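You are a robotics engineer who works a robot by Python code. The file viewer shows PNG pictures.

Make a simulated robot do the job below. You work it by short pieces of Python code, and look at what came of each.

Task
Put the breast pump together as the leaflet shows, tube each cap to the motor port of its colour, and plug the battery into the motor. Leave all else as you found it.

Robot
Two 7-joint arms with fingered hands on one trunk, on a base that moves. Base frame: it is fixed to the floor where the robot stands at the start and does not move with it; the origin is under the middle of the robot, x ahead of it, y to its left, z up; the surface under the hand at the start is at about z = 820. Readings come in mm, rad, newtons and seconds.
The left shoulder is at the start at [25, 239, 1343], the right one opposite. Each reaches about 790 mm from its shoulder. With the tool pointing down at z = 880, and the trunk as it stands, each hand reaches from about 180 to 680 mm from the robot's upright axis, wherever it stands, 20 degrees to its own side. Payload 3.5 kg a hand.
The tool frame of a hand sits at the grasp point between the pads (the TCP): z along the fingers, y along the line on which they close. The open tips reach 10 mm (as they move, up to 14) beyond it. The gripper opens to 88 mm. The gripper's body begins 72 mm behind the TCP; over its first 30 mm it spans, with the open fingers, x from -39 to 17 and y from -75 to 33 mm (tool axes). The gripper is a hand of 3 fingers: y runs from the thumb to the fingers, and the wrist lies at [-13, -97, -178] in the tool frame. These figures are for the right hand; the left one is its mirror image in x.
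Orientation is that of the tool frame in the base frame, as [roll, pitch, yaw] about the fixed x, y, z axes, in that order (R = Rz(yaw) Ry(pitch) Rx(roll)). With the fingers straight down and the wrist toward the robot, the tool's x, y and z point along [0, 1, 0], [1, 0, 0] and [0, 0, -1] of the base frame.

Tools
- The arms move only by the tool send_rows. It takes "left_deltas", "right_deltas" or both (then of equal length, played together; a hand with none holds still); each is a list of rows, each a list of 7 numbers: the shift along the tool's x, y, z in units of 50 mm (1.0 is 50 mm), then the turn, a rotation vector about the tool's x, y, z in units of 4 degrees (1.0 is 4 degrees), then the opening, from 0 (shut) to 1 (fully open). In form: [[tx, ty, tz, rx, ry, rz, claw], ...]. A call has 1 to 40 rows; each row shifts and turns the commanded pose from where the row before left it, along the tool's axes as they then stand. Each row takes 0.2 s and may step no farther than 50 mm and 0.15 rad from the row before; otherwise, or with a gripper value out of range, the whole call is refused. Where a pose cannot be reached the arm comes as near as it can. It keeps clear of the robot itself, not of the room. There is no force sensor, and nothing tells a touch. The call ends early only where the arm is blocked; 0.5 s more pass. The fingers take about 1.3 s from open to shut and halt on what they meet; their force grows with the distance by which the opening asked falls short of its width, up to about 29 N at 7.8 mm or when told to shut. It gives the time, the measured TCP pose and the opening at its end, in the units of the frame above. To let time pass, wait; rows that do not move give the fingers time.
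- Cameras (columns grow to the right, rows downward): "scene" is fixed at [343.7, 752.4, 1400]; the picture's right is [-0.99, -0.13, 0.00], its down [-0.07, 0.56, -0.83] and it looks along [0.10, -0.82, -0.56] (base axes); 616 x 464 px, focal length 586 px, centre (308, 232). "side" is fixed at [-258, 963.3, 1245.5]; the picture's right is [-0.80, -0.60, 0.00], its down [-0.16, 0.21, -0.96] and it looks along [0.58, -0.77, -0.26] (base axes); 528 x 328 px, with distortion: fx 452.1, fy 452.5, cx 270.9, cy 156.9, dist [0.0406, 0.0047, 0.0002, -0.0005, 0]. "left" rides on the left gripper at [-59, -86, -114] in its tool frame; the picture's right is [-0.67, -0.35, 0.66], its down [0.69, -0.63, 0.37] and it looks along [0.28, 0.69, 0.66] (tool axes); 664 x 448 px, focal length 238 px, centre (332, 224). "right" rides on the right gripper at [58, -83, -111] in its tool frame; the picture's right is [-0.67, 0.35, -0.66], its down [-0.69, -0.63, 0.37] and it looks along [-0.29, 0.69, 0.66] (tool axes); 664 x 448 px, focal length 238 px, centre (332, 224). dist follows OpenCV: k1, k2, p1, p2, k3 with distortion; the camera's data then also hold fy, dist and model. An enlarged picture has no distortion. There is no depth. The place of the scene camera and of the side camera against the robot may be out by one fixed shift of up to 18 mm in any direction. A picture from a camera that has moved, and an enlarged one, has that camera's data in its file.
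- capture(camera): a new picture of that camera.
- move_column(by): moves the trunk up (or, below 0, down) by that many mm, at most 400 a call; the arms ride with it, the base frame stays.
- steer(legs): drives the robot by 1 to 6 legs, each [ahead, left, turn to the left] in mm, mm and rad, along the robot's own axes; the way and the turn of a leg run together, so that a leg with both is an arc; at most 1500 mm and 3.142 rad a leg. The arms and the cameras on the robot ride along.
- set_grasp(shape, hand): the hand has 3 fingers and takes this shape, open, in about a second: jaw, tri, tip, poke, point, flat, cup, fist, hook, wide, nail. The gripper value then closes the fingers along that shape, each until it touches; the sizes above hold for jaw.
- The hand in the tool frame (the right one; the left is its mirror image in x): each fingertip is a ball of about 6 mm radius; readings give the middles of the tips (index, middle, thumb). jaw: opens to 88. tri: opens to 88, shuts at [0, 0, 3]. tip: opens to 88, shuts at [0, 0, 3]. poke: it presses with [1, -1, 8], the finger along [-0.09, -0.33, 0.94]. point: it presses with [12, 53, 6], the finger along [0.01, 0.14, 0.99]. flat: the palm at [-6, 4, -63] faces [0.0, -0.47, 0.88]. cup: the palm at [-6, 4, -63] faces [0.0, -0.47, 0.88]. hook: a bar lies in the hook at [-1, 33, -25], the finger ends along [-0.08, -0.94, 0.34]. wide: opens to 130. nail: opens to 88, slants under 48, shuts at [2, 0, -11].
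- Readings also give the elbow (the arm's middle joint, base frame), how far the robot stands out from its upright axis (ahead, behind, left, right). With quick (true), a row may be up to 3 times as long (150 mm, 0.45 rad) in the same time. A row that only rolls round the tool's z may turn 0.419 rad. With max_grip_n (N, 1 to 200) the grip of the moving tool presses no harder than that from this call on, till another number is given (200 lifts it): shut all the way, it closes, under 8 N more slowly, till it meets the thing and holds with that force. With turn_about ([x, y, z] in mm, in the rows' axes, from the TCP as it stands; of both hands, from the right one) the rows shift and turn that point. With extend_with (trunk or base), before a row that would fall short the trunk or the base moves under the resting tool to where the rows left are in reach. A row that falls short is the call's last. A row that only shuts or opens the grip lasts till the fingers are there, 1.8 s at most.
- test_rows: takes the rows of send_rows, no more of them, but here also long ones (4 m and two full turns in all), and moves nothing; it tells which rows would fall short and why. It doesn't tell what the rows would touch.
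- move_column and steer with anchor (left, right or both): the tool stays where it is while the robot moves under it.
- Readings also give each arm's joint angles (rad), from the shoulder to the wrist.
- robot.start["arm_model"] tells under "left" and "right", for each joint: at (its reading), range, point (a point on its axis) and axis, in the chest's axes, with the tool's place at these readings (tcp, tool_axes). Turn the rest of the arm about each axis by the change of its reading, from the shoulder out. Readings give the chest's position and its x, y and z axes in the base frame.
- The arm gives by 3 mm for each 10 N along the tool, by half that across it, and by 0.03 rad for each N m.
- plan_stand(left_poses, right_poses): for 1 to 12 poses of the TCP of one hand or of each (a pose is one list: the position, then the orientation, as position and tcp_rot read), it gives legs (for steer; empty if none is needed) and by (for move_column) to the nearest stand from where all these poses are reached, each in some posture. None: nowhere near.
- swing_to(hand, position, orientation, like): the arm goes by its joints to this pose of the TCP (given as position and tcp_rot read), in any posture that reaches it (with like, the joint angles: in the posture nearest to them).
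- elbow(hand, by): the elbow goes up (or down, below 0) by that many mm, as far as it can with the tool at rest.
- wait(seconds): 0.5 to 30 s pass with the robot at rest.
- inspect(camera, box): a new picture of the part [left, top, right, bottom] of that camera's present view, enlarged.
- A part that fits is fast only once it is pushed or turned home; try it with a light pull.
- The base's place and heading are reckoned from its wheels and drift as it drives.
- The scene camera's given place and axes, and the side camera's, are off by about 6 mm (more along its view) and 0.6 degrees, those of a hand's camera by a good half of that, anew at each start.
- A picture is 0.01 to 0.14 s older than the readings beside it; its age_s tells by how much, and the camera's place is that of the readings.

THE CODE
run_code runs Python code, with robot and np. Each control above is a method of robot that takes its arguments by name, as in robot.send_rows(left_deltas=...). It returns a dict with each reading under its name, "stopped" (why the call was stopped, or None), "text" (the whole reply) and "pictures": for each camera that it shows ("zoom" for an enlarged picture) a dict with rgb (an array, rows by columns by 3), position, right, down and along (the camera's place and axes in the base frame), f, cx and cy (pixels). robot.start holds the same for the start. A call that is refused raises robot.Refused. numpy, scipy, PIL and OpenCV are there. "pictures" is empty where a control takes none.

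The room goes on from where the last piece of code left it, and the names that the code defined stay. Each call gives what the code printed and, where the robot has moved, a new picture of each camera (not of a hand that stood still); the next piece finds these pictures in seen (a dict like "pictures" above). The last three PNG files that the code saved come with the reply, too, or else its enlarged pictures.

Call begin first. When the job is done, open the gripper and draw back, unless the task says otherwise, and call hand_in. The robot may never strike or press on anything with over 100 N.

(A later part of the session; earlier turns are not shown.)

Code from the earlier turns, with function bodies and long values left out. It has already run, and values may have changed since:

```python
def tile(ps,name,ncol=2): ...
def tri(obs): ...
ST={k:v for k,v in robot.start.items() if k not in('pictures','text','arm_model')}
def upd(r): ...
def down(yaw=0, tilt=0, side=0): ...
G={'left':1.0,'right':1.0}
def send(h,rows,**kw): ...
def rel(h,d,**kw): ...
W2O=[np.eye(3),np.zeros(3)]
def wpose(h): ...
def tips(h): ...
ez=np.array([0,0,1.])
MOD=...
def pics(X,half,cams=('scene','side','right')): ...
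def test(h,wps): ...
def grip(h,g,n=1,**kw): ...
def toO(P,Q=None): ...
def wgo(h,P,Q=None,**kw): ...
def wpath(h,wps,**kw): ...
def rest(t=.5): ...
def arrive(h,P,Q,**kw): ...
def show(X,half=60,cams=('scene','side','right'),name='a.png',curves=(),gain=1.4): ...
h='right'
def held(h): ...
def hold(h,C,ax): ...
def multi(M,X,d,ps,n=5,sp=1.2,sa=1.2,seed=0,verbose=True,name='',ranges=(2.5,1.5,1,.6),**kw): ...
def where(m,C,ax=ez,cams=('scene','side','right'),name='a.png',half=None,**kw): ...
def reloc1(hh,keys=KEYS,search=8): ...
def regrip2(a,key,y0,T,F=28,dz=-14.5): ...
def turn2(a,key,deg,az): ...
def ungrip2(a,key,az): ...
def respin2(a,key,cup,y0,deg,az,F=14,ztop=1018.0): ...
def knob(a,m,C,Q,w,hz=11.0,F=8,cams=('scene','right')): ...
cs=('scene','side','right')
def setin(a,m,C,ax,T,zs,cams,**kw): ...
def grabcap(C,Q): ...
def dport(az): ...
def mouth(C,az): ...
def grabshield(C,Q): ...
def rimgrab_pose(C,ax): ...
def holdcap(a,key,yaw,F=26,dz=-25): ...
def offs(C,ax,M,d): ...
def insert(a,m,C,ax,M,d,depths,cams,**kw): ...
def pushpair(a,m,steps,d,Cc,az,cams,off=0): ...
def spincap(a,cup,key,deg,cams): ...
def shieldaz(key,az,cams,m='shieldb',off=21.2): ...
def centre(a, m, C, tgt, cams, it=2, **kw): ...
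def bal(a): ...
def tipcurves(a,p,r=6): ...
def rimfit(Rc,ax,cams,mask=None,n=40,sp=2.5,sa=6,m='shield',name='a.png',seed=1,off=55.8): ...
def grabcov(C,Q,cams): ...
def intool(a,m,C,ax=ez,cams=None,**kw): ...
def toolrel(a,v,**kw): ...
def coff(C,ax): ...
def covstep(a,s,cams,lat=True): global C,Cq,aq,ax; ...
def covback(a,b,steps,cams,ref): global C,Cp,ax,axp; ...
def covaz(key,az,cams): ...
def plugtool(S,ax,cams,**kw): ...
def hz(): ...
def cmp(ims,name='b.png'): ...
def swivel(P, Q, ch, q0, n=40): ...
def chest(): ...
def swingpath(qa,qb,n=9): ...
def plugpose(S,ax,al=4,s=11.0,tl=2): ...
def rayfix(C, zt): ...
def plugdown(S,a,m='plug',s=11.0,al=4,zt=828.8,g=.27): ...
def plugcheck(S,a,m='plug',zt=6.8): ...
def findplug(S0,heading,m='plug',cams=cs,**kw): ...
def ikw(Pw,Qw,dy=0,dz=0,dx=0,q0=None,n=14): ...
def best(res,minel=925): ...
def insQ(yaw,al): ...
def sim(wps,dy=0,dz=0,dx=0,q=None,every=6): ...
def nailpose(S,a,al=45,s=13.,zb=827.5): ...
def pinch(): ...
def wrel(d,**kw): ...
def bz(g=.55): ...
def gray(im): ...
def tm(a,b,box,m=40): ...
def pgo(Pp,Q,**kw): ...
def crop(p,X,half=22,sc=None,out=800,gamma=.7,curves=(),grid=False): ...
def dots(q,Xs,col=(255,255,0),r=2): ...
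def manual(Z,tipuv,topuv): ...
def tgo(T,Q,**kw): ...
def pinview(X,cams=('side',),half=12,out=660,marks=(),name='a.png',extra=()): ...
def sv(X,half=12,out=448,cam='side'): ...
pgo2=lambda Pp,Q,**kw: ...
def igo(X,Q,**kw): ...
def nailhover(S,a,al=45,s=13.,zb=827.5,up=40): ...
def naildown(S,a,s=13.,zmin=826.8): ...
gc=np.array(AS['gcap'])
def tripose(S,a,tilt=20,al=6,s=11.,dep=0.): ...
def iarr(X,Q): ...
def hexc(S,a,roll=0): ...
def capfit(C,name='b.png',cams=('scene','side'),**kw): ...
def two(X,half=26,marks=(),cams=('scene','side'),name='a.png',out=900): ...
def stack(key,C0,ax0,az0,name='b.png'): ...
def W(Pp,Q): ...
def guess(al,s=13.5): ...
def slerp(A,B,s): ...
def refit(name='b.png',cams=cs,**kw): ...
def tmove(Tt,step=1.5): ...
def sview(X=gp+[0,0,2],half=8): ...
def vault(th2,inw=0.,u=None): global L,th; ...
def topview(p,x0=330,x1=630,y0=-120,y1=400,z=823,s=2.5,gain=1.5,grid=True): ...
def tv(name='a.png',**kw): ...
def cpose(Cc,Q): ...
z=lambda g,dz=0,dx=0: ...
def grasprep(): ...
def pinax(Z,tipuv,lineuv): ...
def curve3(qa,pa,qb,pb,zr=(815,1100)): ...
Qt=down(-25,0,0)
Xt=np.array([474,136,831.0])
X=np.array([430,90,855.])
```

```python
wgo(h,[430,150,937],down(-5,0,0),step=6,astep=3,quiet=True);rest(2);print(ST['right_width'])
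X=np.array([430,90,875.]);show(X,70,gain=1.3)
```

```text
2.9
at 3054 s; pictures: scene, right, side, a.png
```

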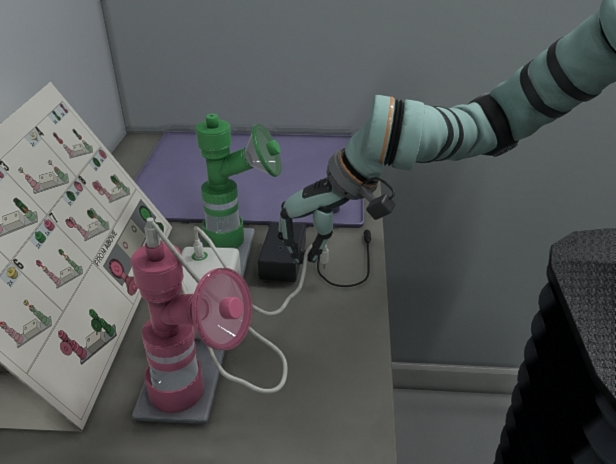

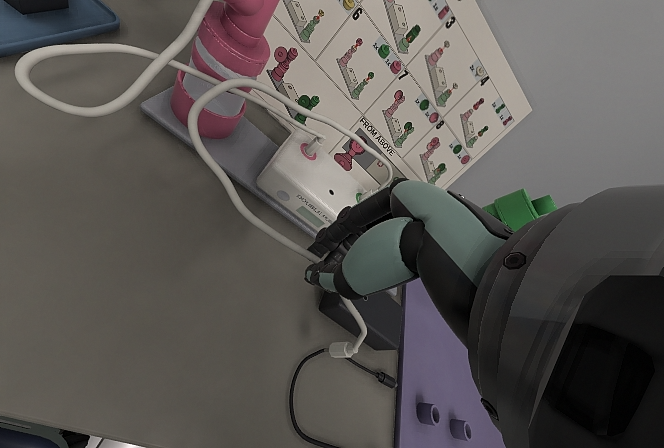

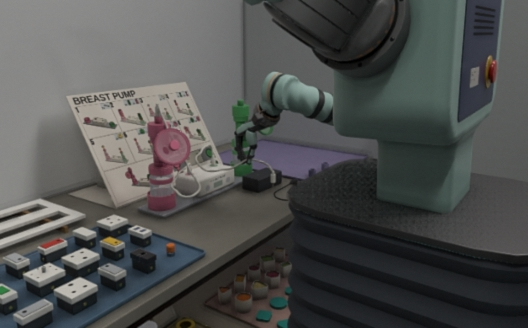

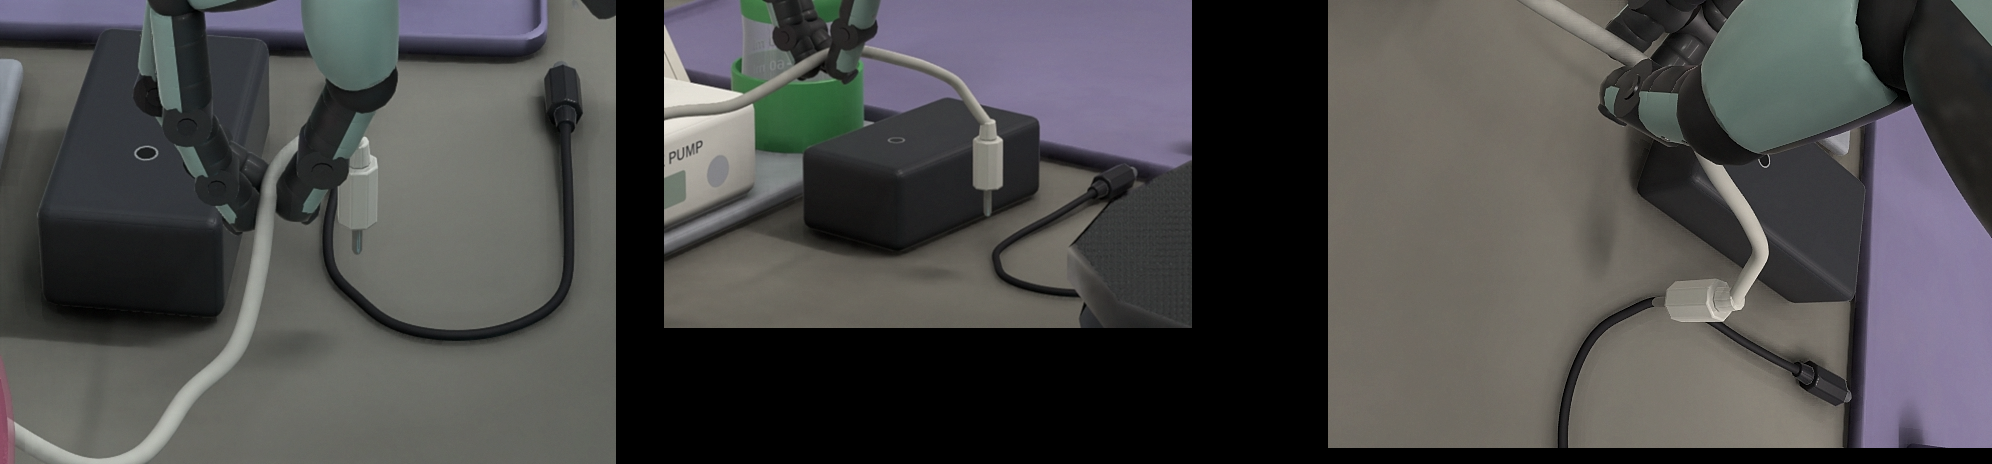

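```python
Z=two([412,70,870],35)
C,ax=where('plug',np.array([411,72,868.]),-ez,cams=cs,half=30,n=24,sp=3,sa=3,ranges=(8,5,3,2,1.3,1,.6),name='b.png')
p,R=wpose(h);T=C+12.5*ax;print(T,T-p,R.T@(T-p))
```

```text
plug score 126/246 C [417.69  61.58 859.69] ax [ -0.12  -0.07 -89.86]
[417.67  61.57 847.19] [-13.12 -89.33 -90.11] [-90.33  -5.79  89.89]
at 3054 s; pictures: a.png, b.png
```

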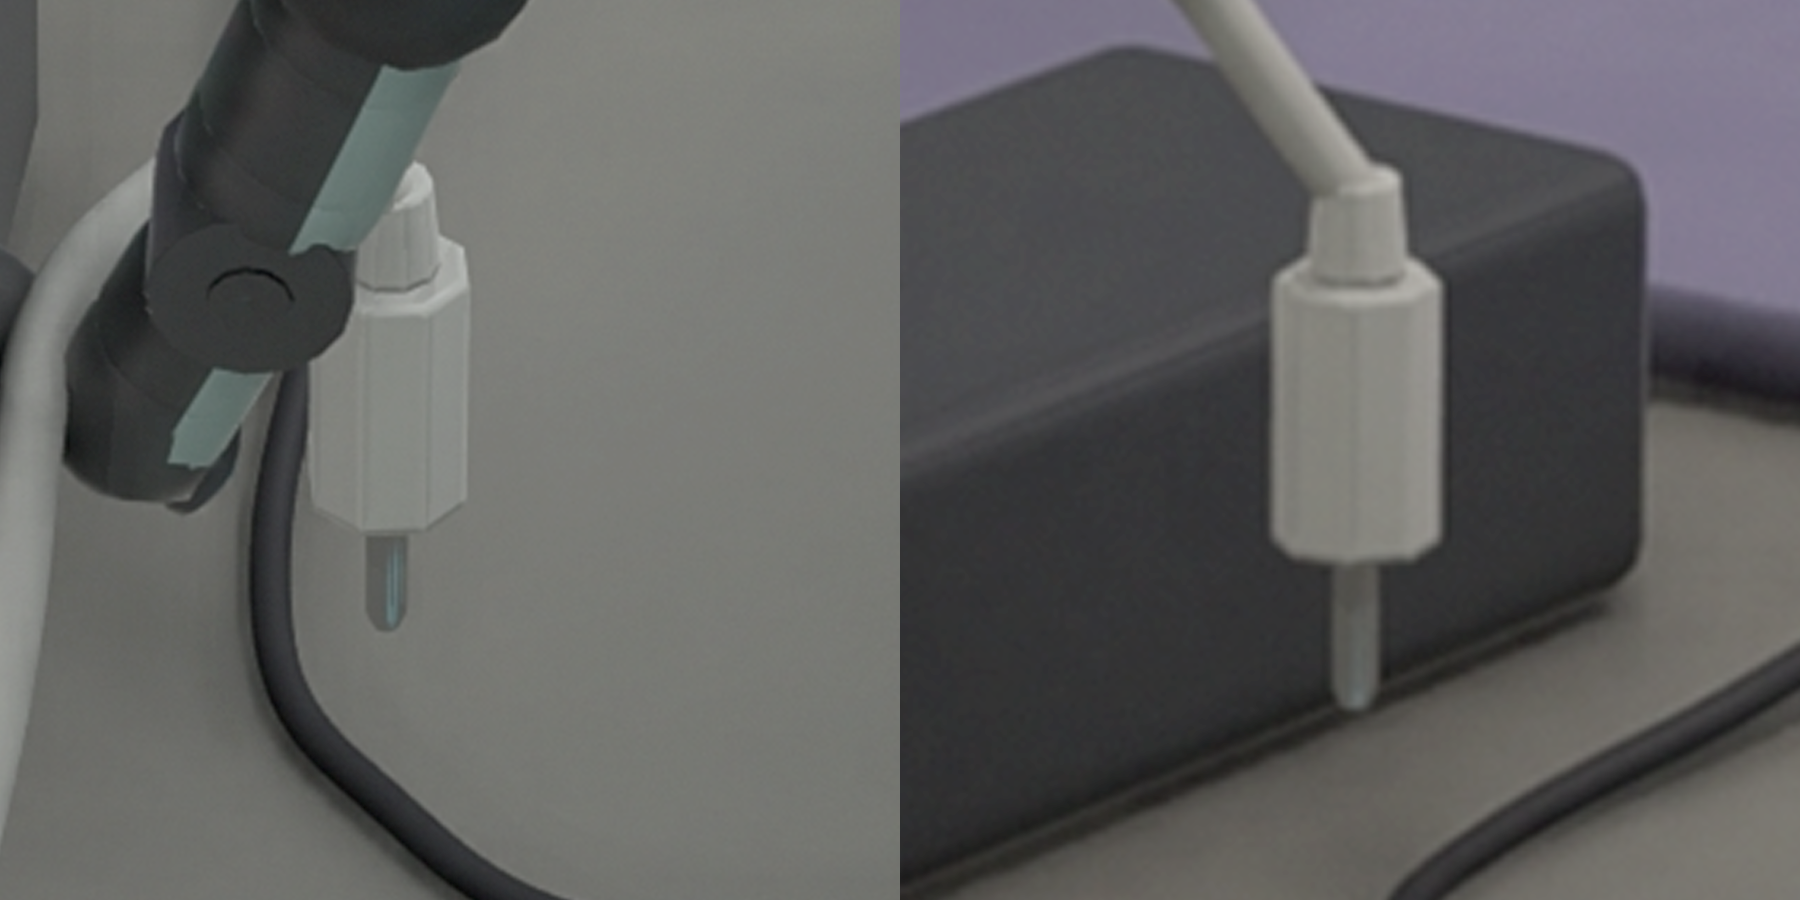

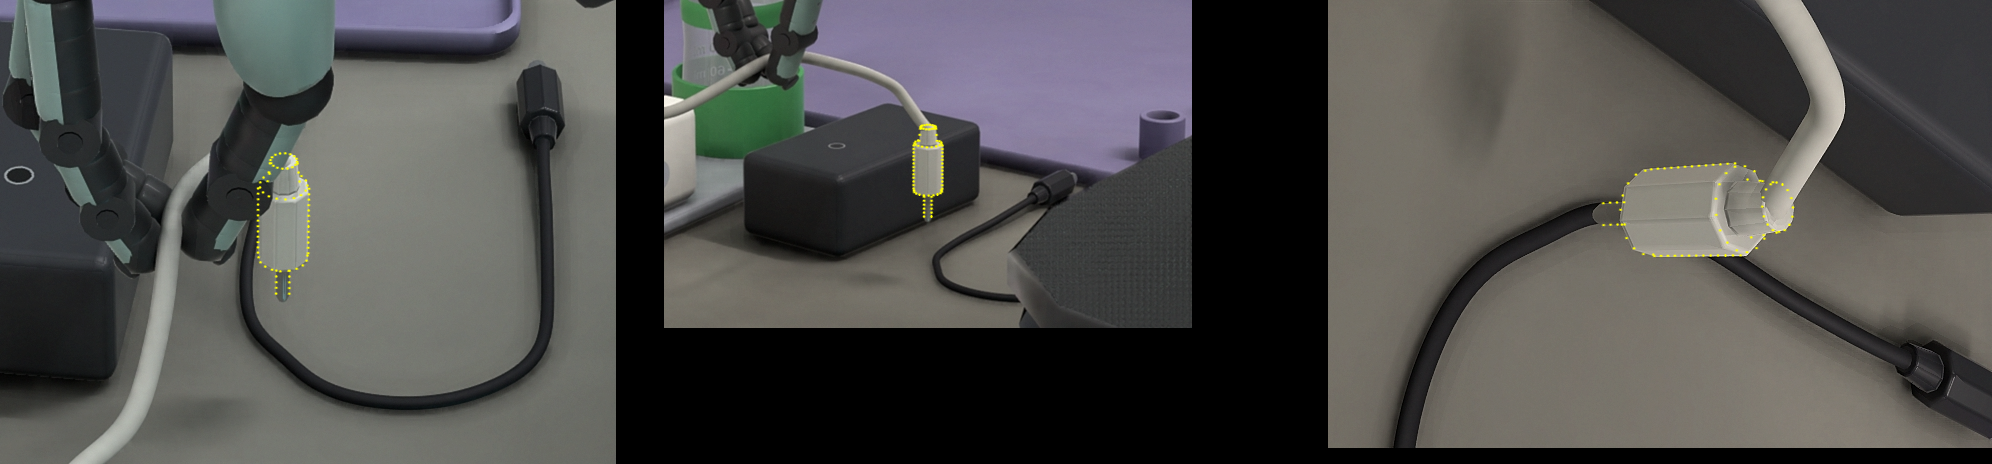

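```python
OFF=R.T@(T-p);hold(h,T,-ez)
Qc=down(42,0,0)
wps=[([440,140,1020],down(15,0,0)),([465,115,1110],down(35,0,0)),([490,95,1165],Qc)]
fin=(gc+[0,0,-8]-Qc@OFF,Qc);print(fin[0])
sim(wps+[fin]);print(test(h,[toO(*w) for w in wps+[fin]]))
wpath(h,wps[:2],step=10,astep=3,quiet=True);rest(1.5);print(ST['right_width'])
```

```text
[ 536.37   56.7  1134.32]
  P [440, 140, 1020] q [0.62, 0.74, -0.51, 2.13, 1.23, -1.91, 1.34] el [208.0, -118.0, 1082.0] minmargin 0.38 minel 1039
  P [465, 115, 1110] q [0.78, 0.87, -0.34, 2.0, 1.66, -1.86, 0.9] el [234.0, -138.0, 1139.0] minmargin 0.39 minel 1090
  P [490, 95, 1165] q [0.93, 0.91, -0.29, 1.82, 1.87, -1.91, 0.72] el [254.0, -136.0, 1177.0] minmargin 0.55 minel 1147
  P [536.0, 57.0, 1134.0] q [0.89, 0.84, -0.23, 1.6, 1.79, -1.87, 0.46] el [255.0, -125.0, 1159.0] minmargin 0.73 minel 1159
every row is in reach
2.9
at 3060 s; pictures: scene, right, side
```

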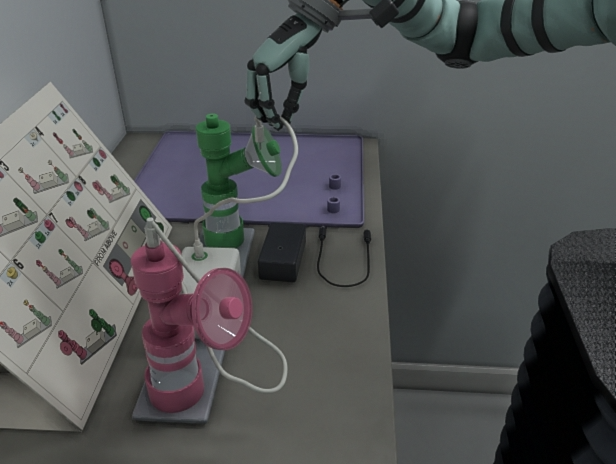

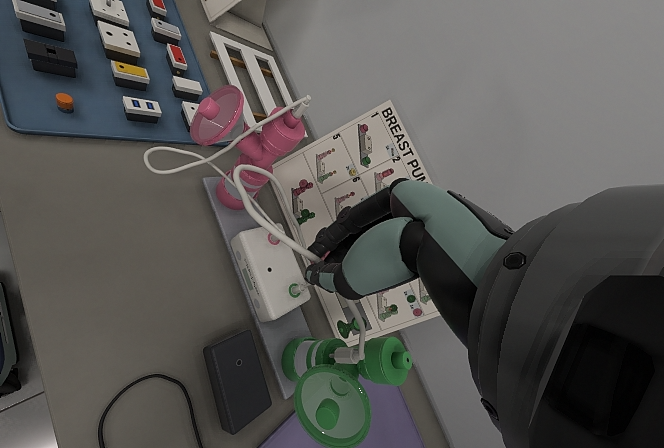

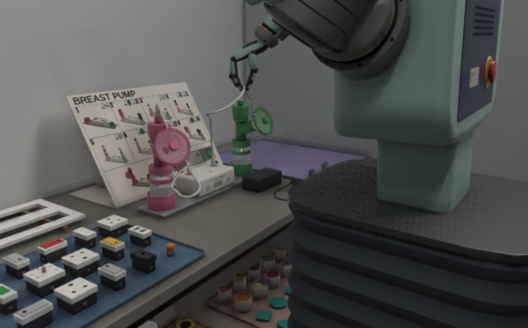

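```python
wgo(h,*wps[2],step=10,astep=3,quiet=True);rest()
Cg,axg=where('cap',gc,ez,cams=cs,name='b.png',n=24,sp=2,sa=1.2,ranges=(4,2.5,1.5,1,.6));print(Cg,axg)
wgo(h,Cg+[0,0,22]-Qc@OFF,Qc,step=6,astep=3,quiet=True);rest(2);print(ST['right_width'])
T,_=held(h)
C,ax=where('plug',T+[0,0,12.5],-ez,cams=cs,half=34,n=24,sp=3,sa=2,ranges=(8,5,3,2,1.3,1,.6),name='a.png');T=C+12.5*ax;print(T,T-Cg)
```

```text
cap score 328/581 C [ 592.12  -13.53 1052.68] ax [-0.51  0.11 89.48]
[ 592.12  -13.53 1052.68] [-0.01  0.    1.  ]
2.9
plug score 129/246 C [ 593.23  -18.28 1094.02] ax [ -0.06   0.26 -89.73]
[ 593.22  -18.22 1081.52] [ 1.1  -4.69 28.84]
at 3067 s; pictures: scene, right, side, b.png, a.png
```

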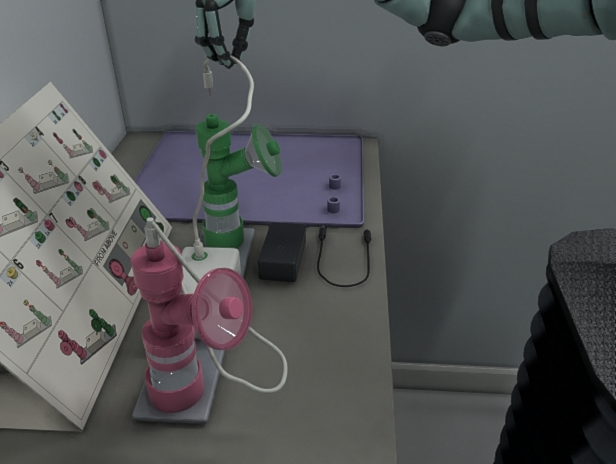

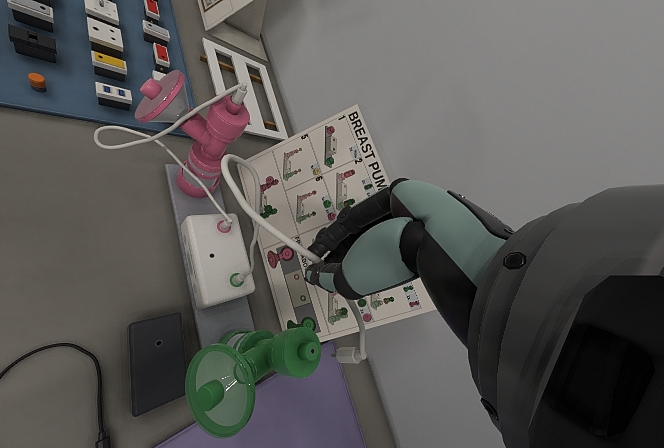

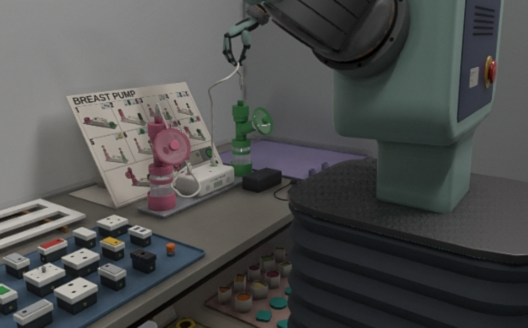

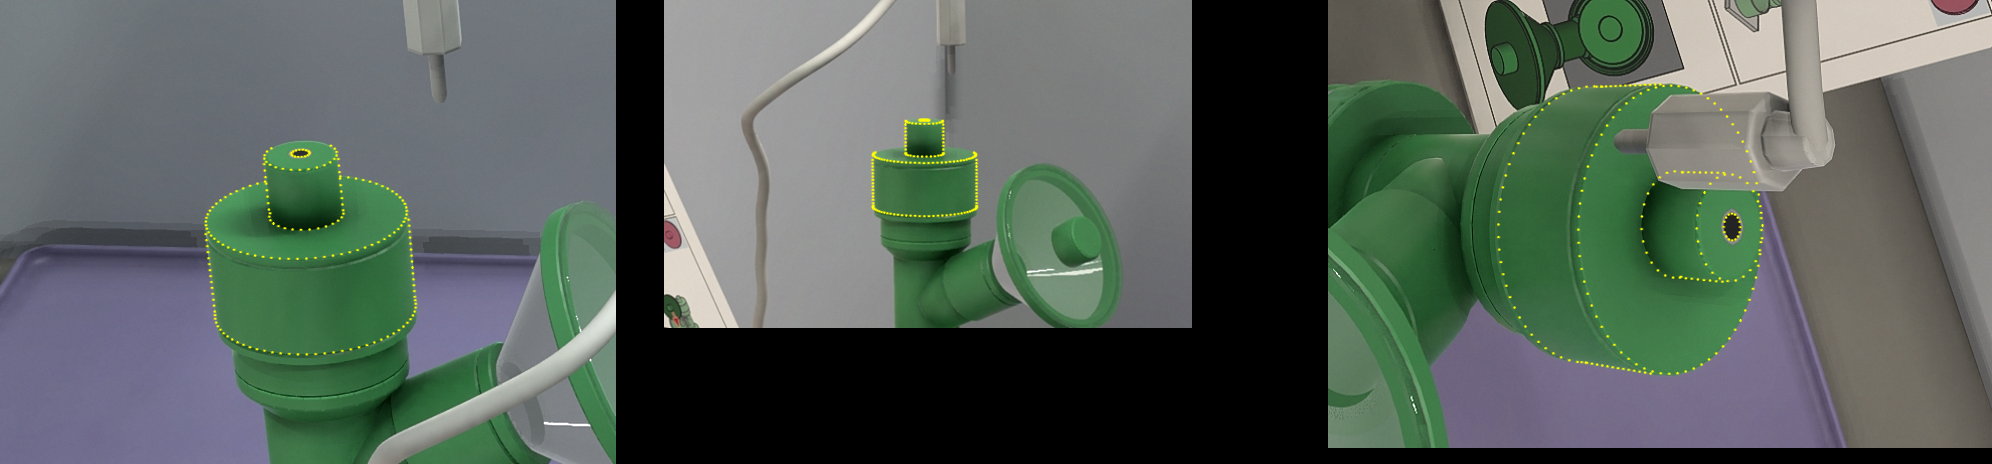

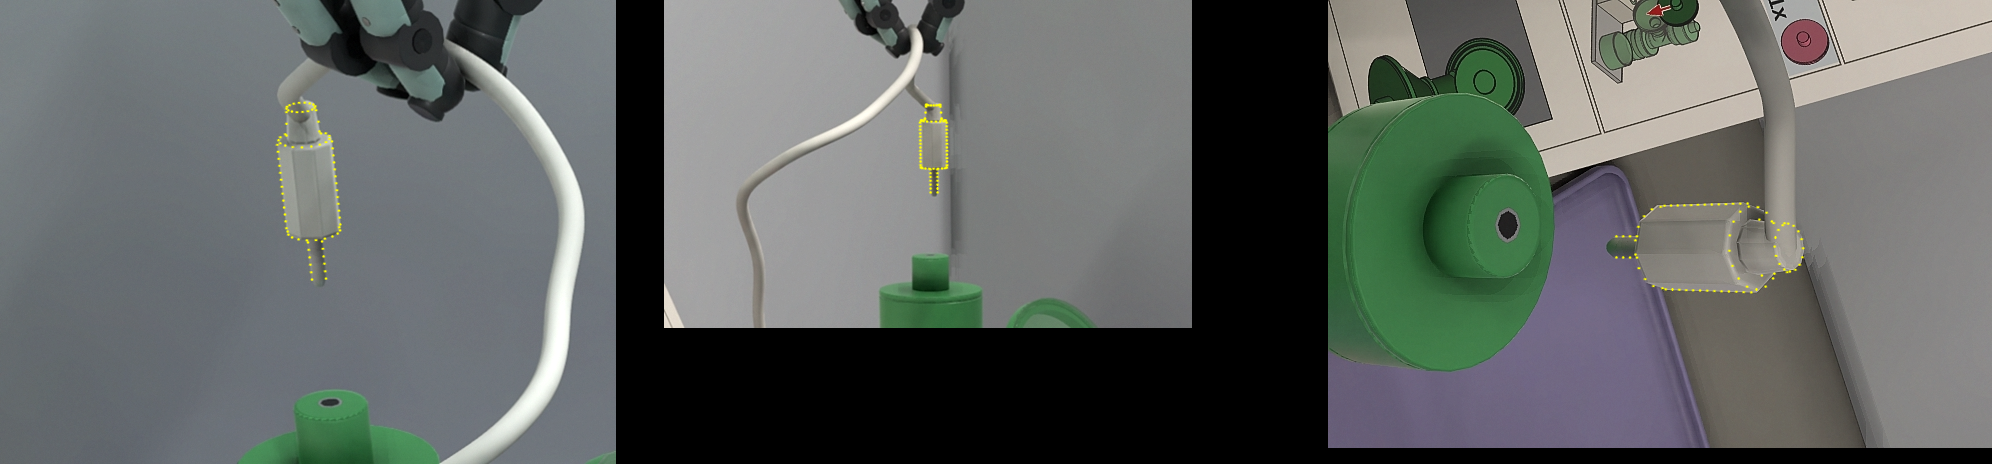

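```python
def both(T,Cg,axg):
    ps=pics(Cg+[0,0,8],34,cs)
    C,ax,v1=multi(MOD['plug'],T+[0,0,12.5],-ez,ps,name='plug',n=24,sp=2,sa=2,ranges=(3,2,1.3,1,.6))
    Cg,axg,v2=multi(MOD['cap'],Cg,axg,ps,name='cap',n=24,sp=1,sa=1,ranges=(1.5,1,.6))
    T=C+12.5*ax;print('tip-hole',T-Cg);return T,Cg,axg,v1
for hgt in (9,4.5,4.5):
    d=Cg+[0,0,hgt]-T;wrel(d,step=3);rest(1);T,Cg,axg,v=both(T+d,Cg,axg)
Z=[crop(p,Cg+[0,0,3],12,out=660) for p in pics(Cg+[0,0,3],12,cs)];tile([dots(q,[T,Cg,Cg+[0,0,(T-Cg)[2]]]) for q in Z],'a.png',3)
```

```text
plug score 114/246 C [ 591.14  -13.09 1074.45] ax [ -0.19  -0.03 -89.81]
cap score 330/580 C [ 591.86  -12.85 1052.99] ax [-0.32  0.02 89.68]
tip-hole [-0.77 -0.25  8.96]
plug score 133/246 C [ 591.52  -14.84 1068.84] ax [ -0.01   0.24 -89.76]
cap score 317/580 C [ 592.    -13.21 1052.79] ax [-0.26  0.06 89.74]
tip-hole [-0.48 -1.58  3.55]
plug score 136/246 C [ 592.71  -13.81 1070.03] ax [ -0.07   0.2  -89.78]
cap score 321/580 C [ 592.06  -13.43 1052.69] ax [-0.3   0.04 89.69]
tip-hole [ 0.63 -0.33  4.84]
at 3074 s; pictures: scene, right, side, a.png
```

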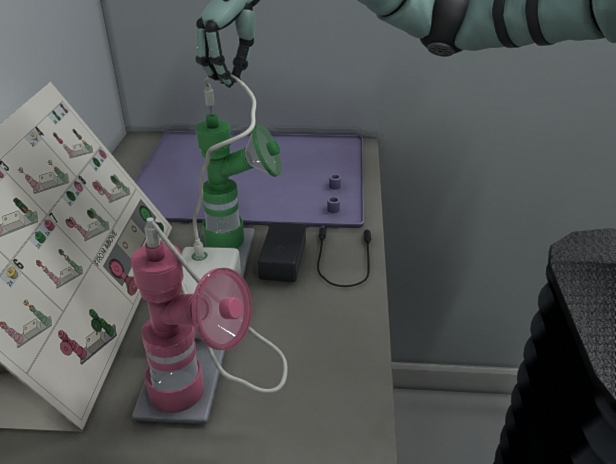

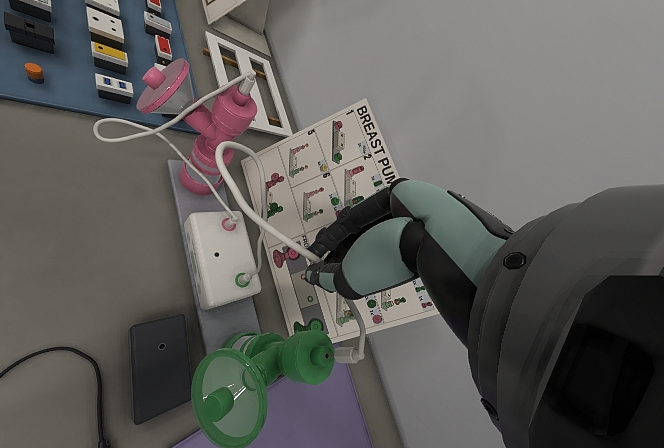

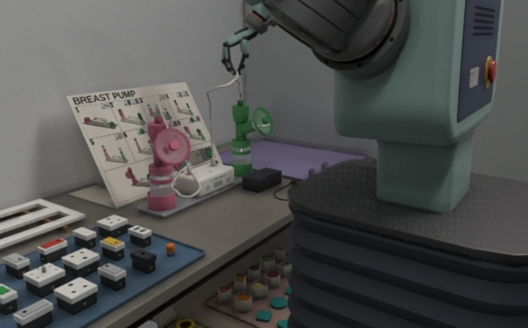

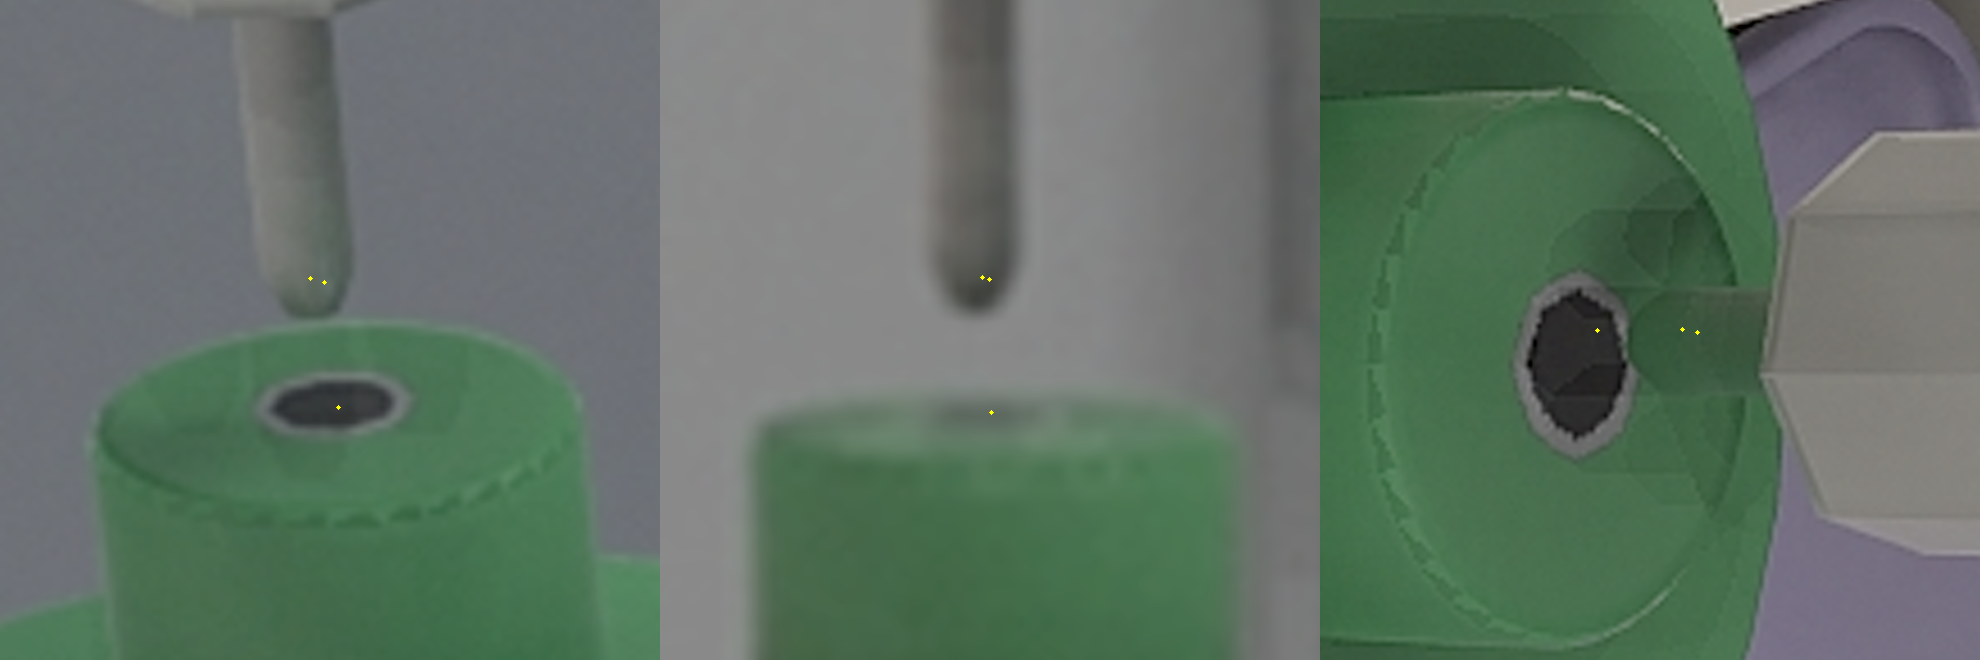

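```python
Tm,e1=tri([(q,*uv) for q,uv in zip(Z,[(308,273),(315,270),(365,341)])]);Hm,e2=tri([(q,*uv) for q,uv in zip(Z,[(334,404),(330,414),(256,364)])]);print(Tm-Hm,e1,e2)
d=(Hm-Tm)*[1,1,0];wrel(d+[0,0,-1.5],step=1.5);ims=[]
def three(X,half=16,out=440): return [crop(p,X,half,out=out)['rgb'] for p in pics(X,half,('scene','side'))]
ims+=three(Cg+[0,0,8])
for i in range(3):
    wrel([0,0,-3],step=1.5);ims+=three(Cg+[0,0,8])
tile(ims[0::2]+ims[1::2],'a.png',4)
```

```text
[0.49 0.4  5.33] [0.21 0.33 0.52] [0.39 0.5  0.87]
at 3080 s; pictures: scene, right, side, a.png
```

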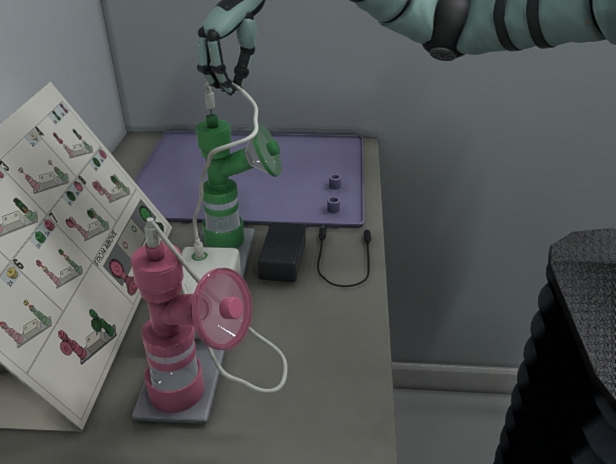

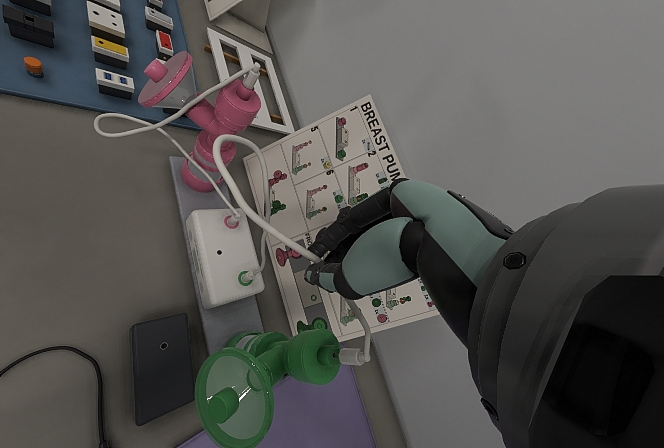

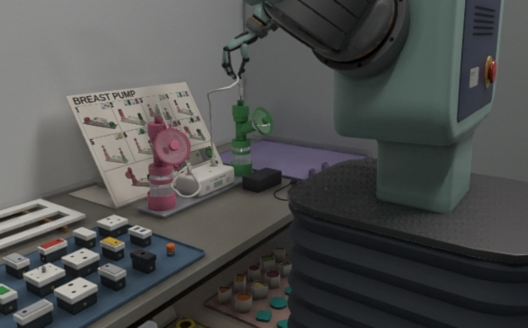

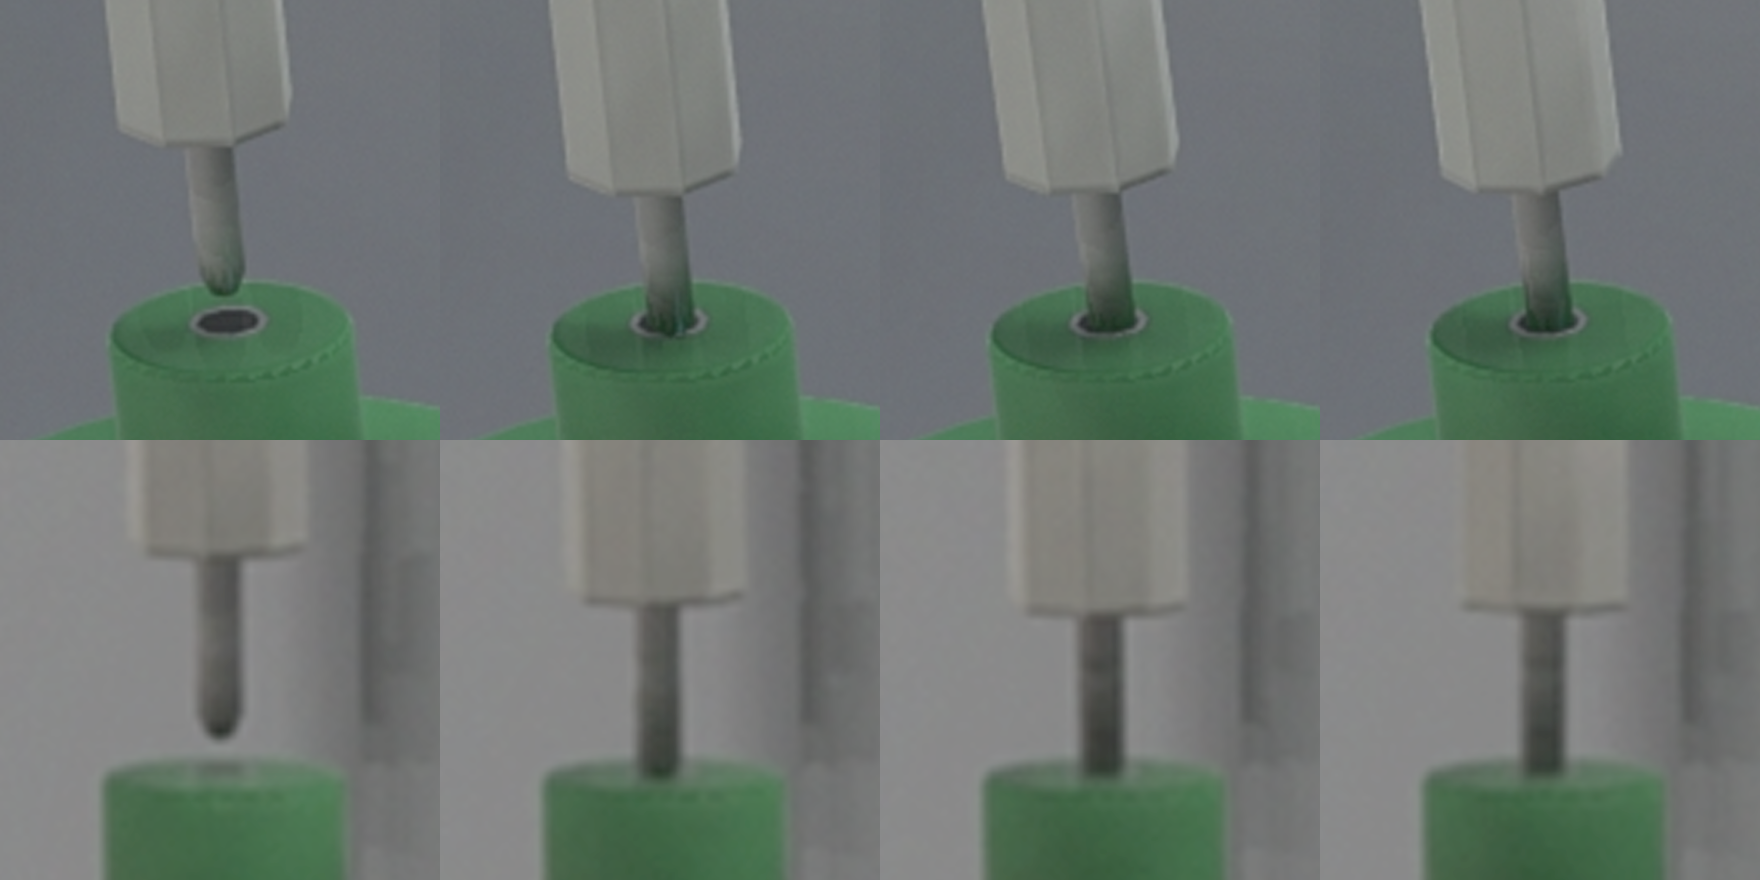

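```python
wrel([0,0,30],step=4)
wpath(h,[([490,100,1165],Qc),([465,135,1080],down(25,0,0)),([460,160,985],down(3,0,0))],step=10,astep=3,quiet=True)
Qd=down(3,0,0);wgo(h,np.array([464,8,878.])-Qd@OFF,Qd,step=6,quiet=True);rest(2);print(ST['right_width'])
C,ax=where('plug',np.array([464,8,893.]),-ez,cams=cs,half=34,n=24,sp=3,sa=2,ranges=(8,5,3,2,1.3,1,.6),name='a.png');T=C+12.5*ax;print(T,wpose(h)[0])
```

```text
2.9
plug score 97/244 C [467.32   8.96 886.47] ax [ -2.51   3.23 -85.9 ]
[466.77   9.66 874.01] [465.66  98.38 965.6 ]
at 3094 s; pictures: scene, right, side, a.png
```

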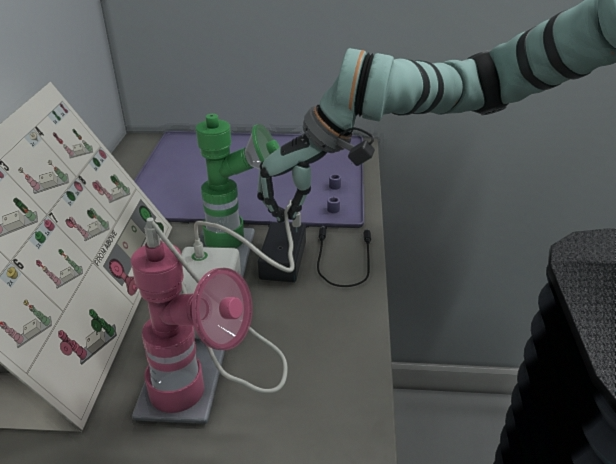

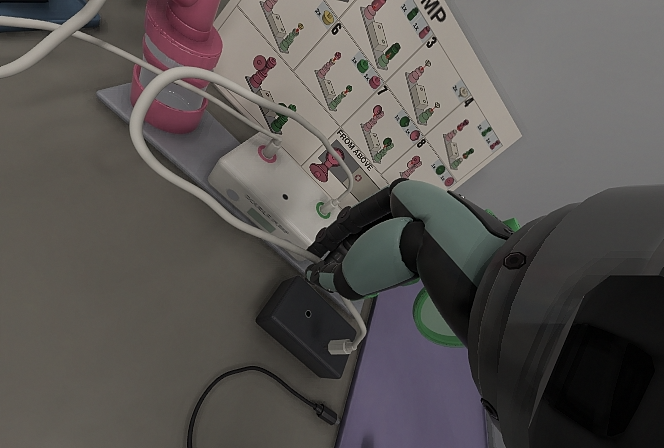

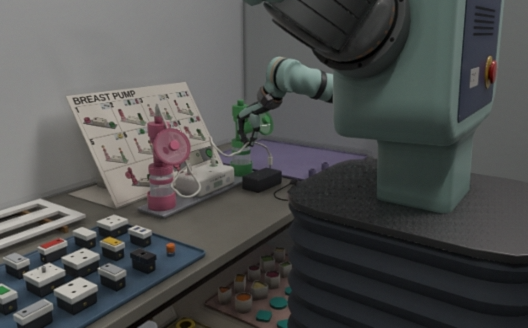

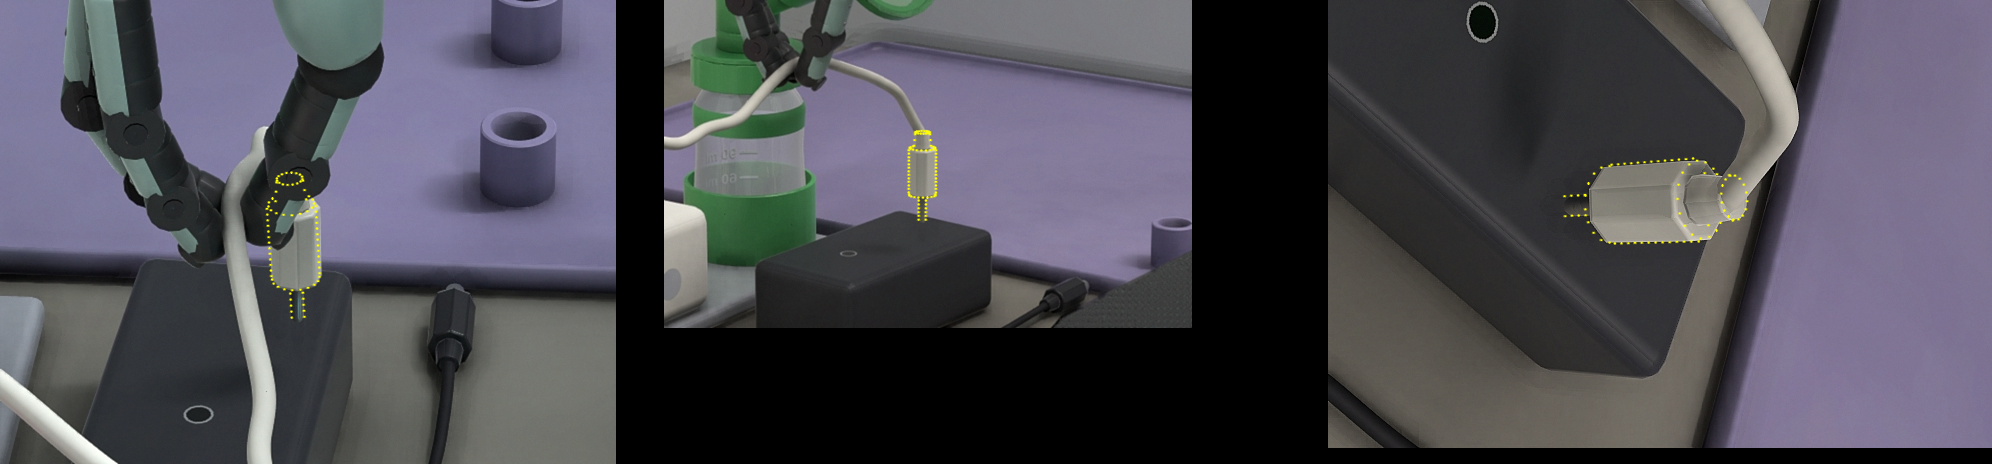

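```python
for d in ([-.5,-6,-8],[0,3,-5],[0,15,-4],[0,13,-10],[0,8,-13],[0,4,-14]):
    rel(h,W2O[0].T@np.array(d,float),step=3,quiet=True)
rest(1);print(wpose(h)[0]);show([465,35,875],45,gain=1.5)
```

```text
[467.38 135.78 912.3 ]
at 3103 s; pictures: scene, right, side, a.png
```

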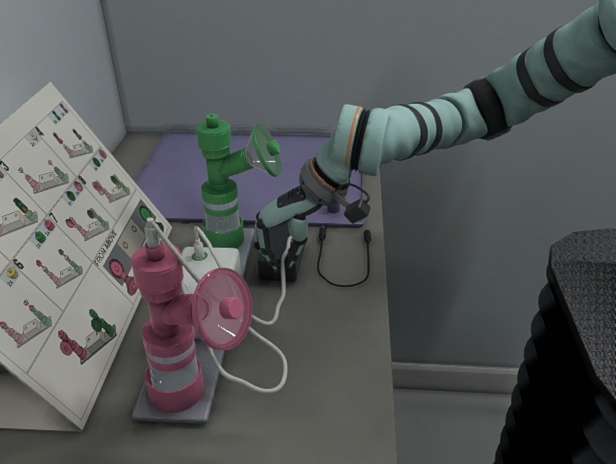

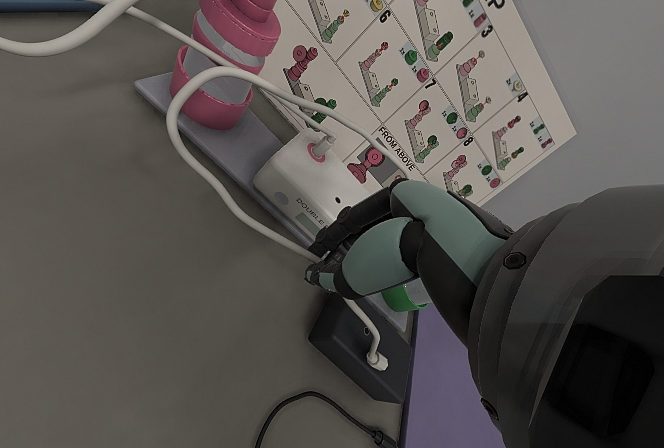

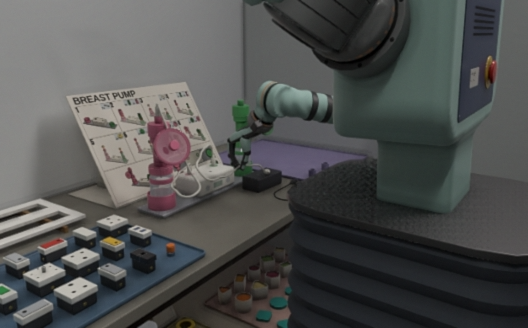

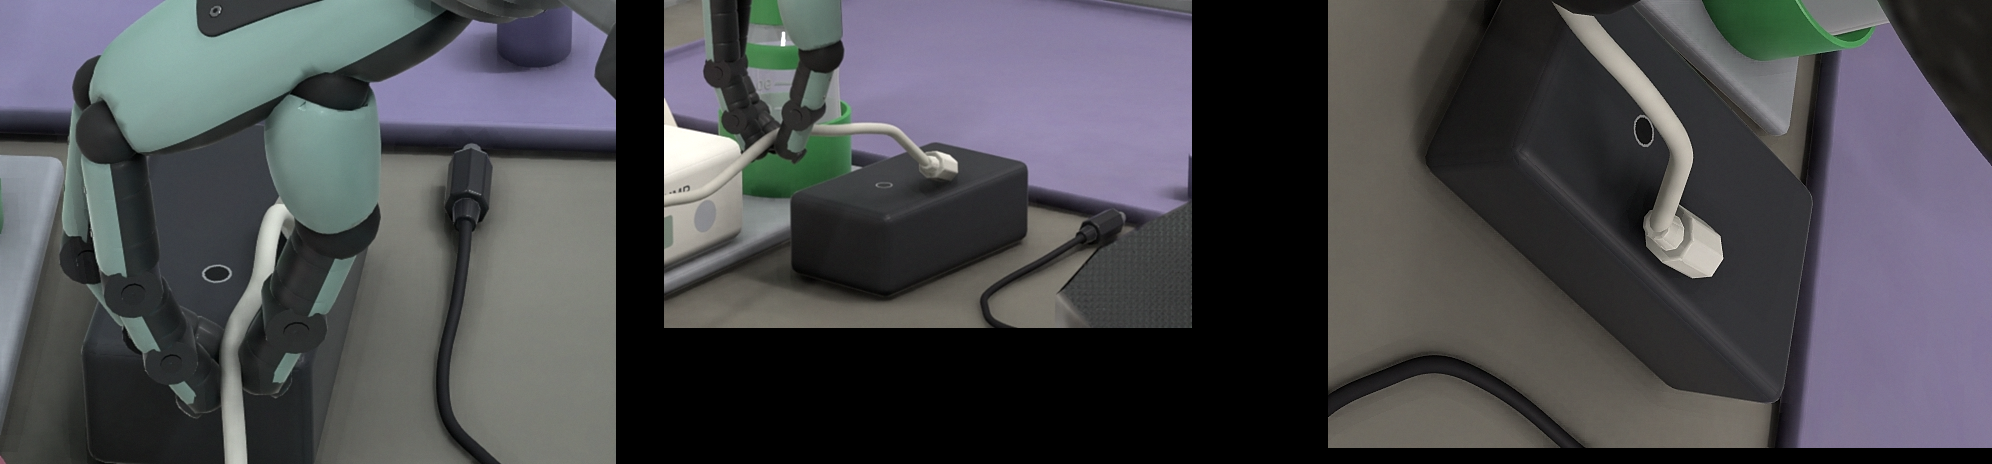

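```python
wrel([0,7,-20],step=3);wrel([0,3,-18],step=3);rest(1);print(wpose(h)[0])
S,a=findplug([467,18,866],0,sp=3,ranges=(6,4,3,2,1.3,1,.6));print(S,a,S-11*a)
```

```text
[464.68 146.79 873.4 ]
plug score 96/232 C [474.7   10.24 865.51] ax [ 13.74 -76.22   1.1 ]
[474.7   10.24 865.51] [ 0.24 -0.97  0.02] [472.09  20.93 865.3 ]
at 3109 s; pictures: scene, right, side, a.png
```

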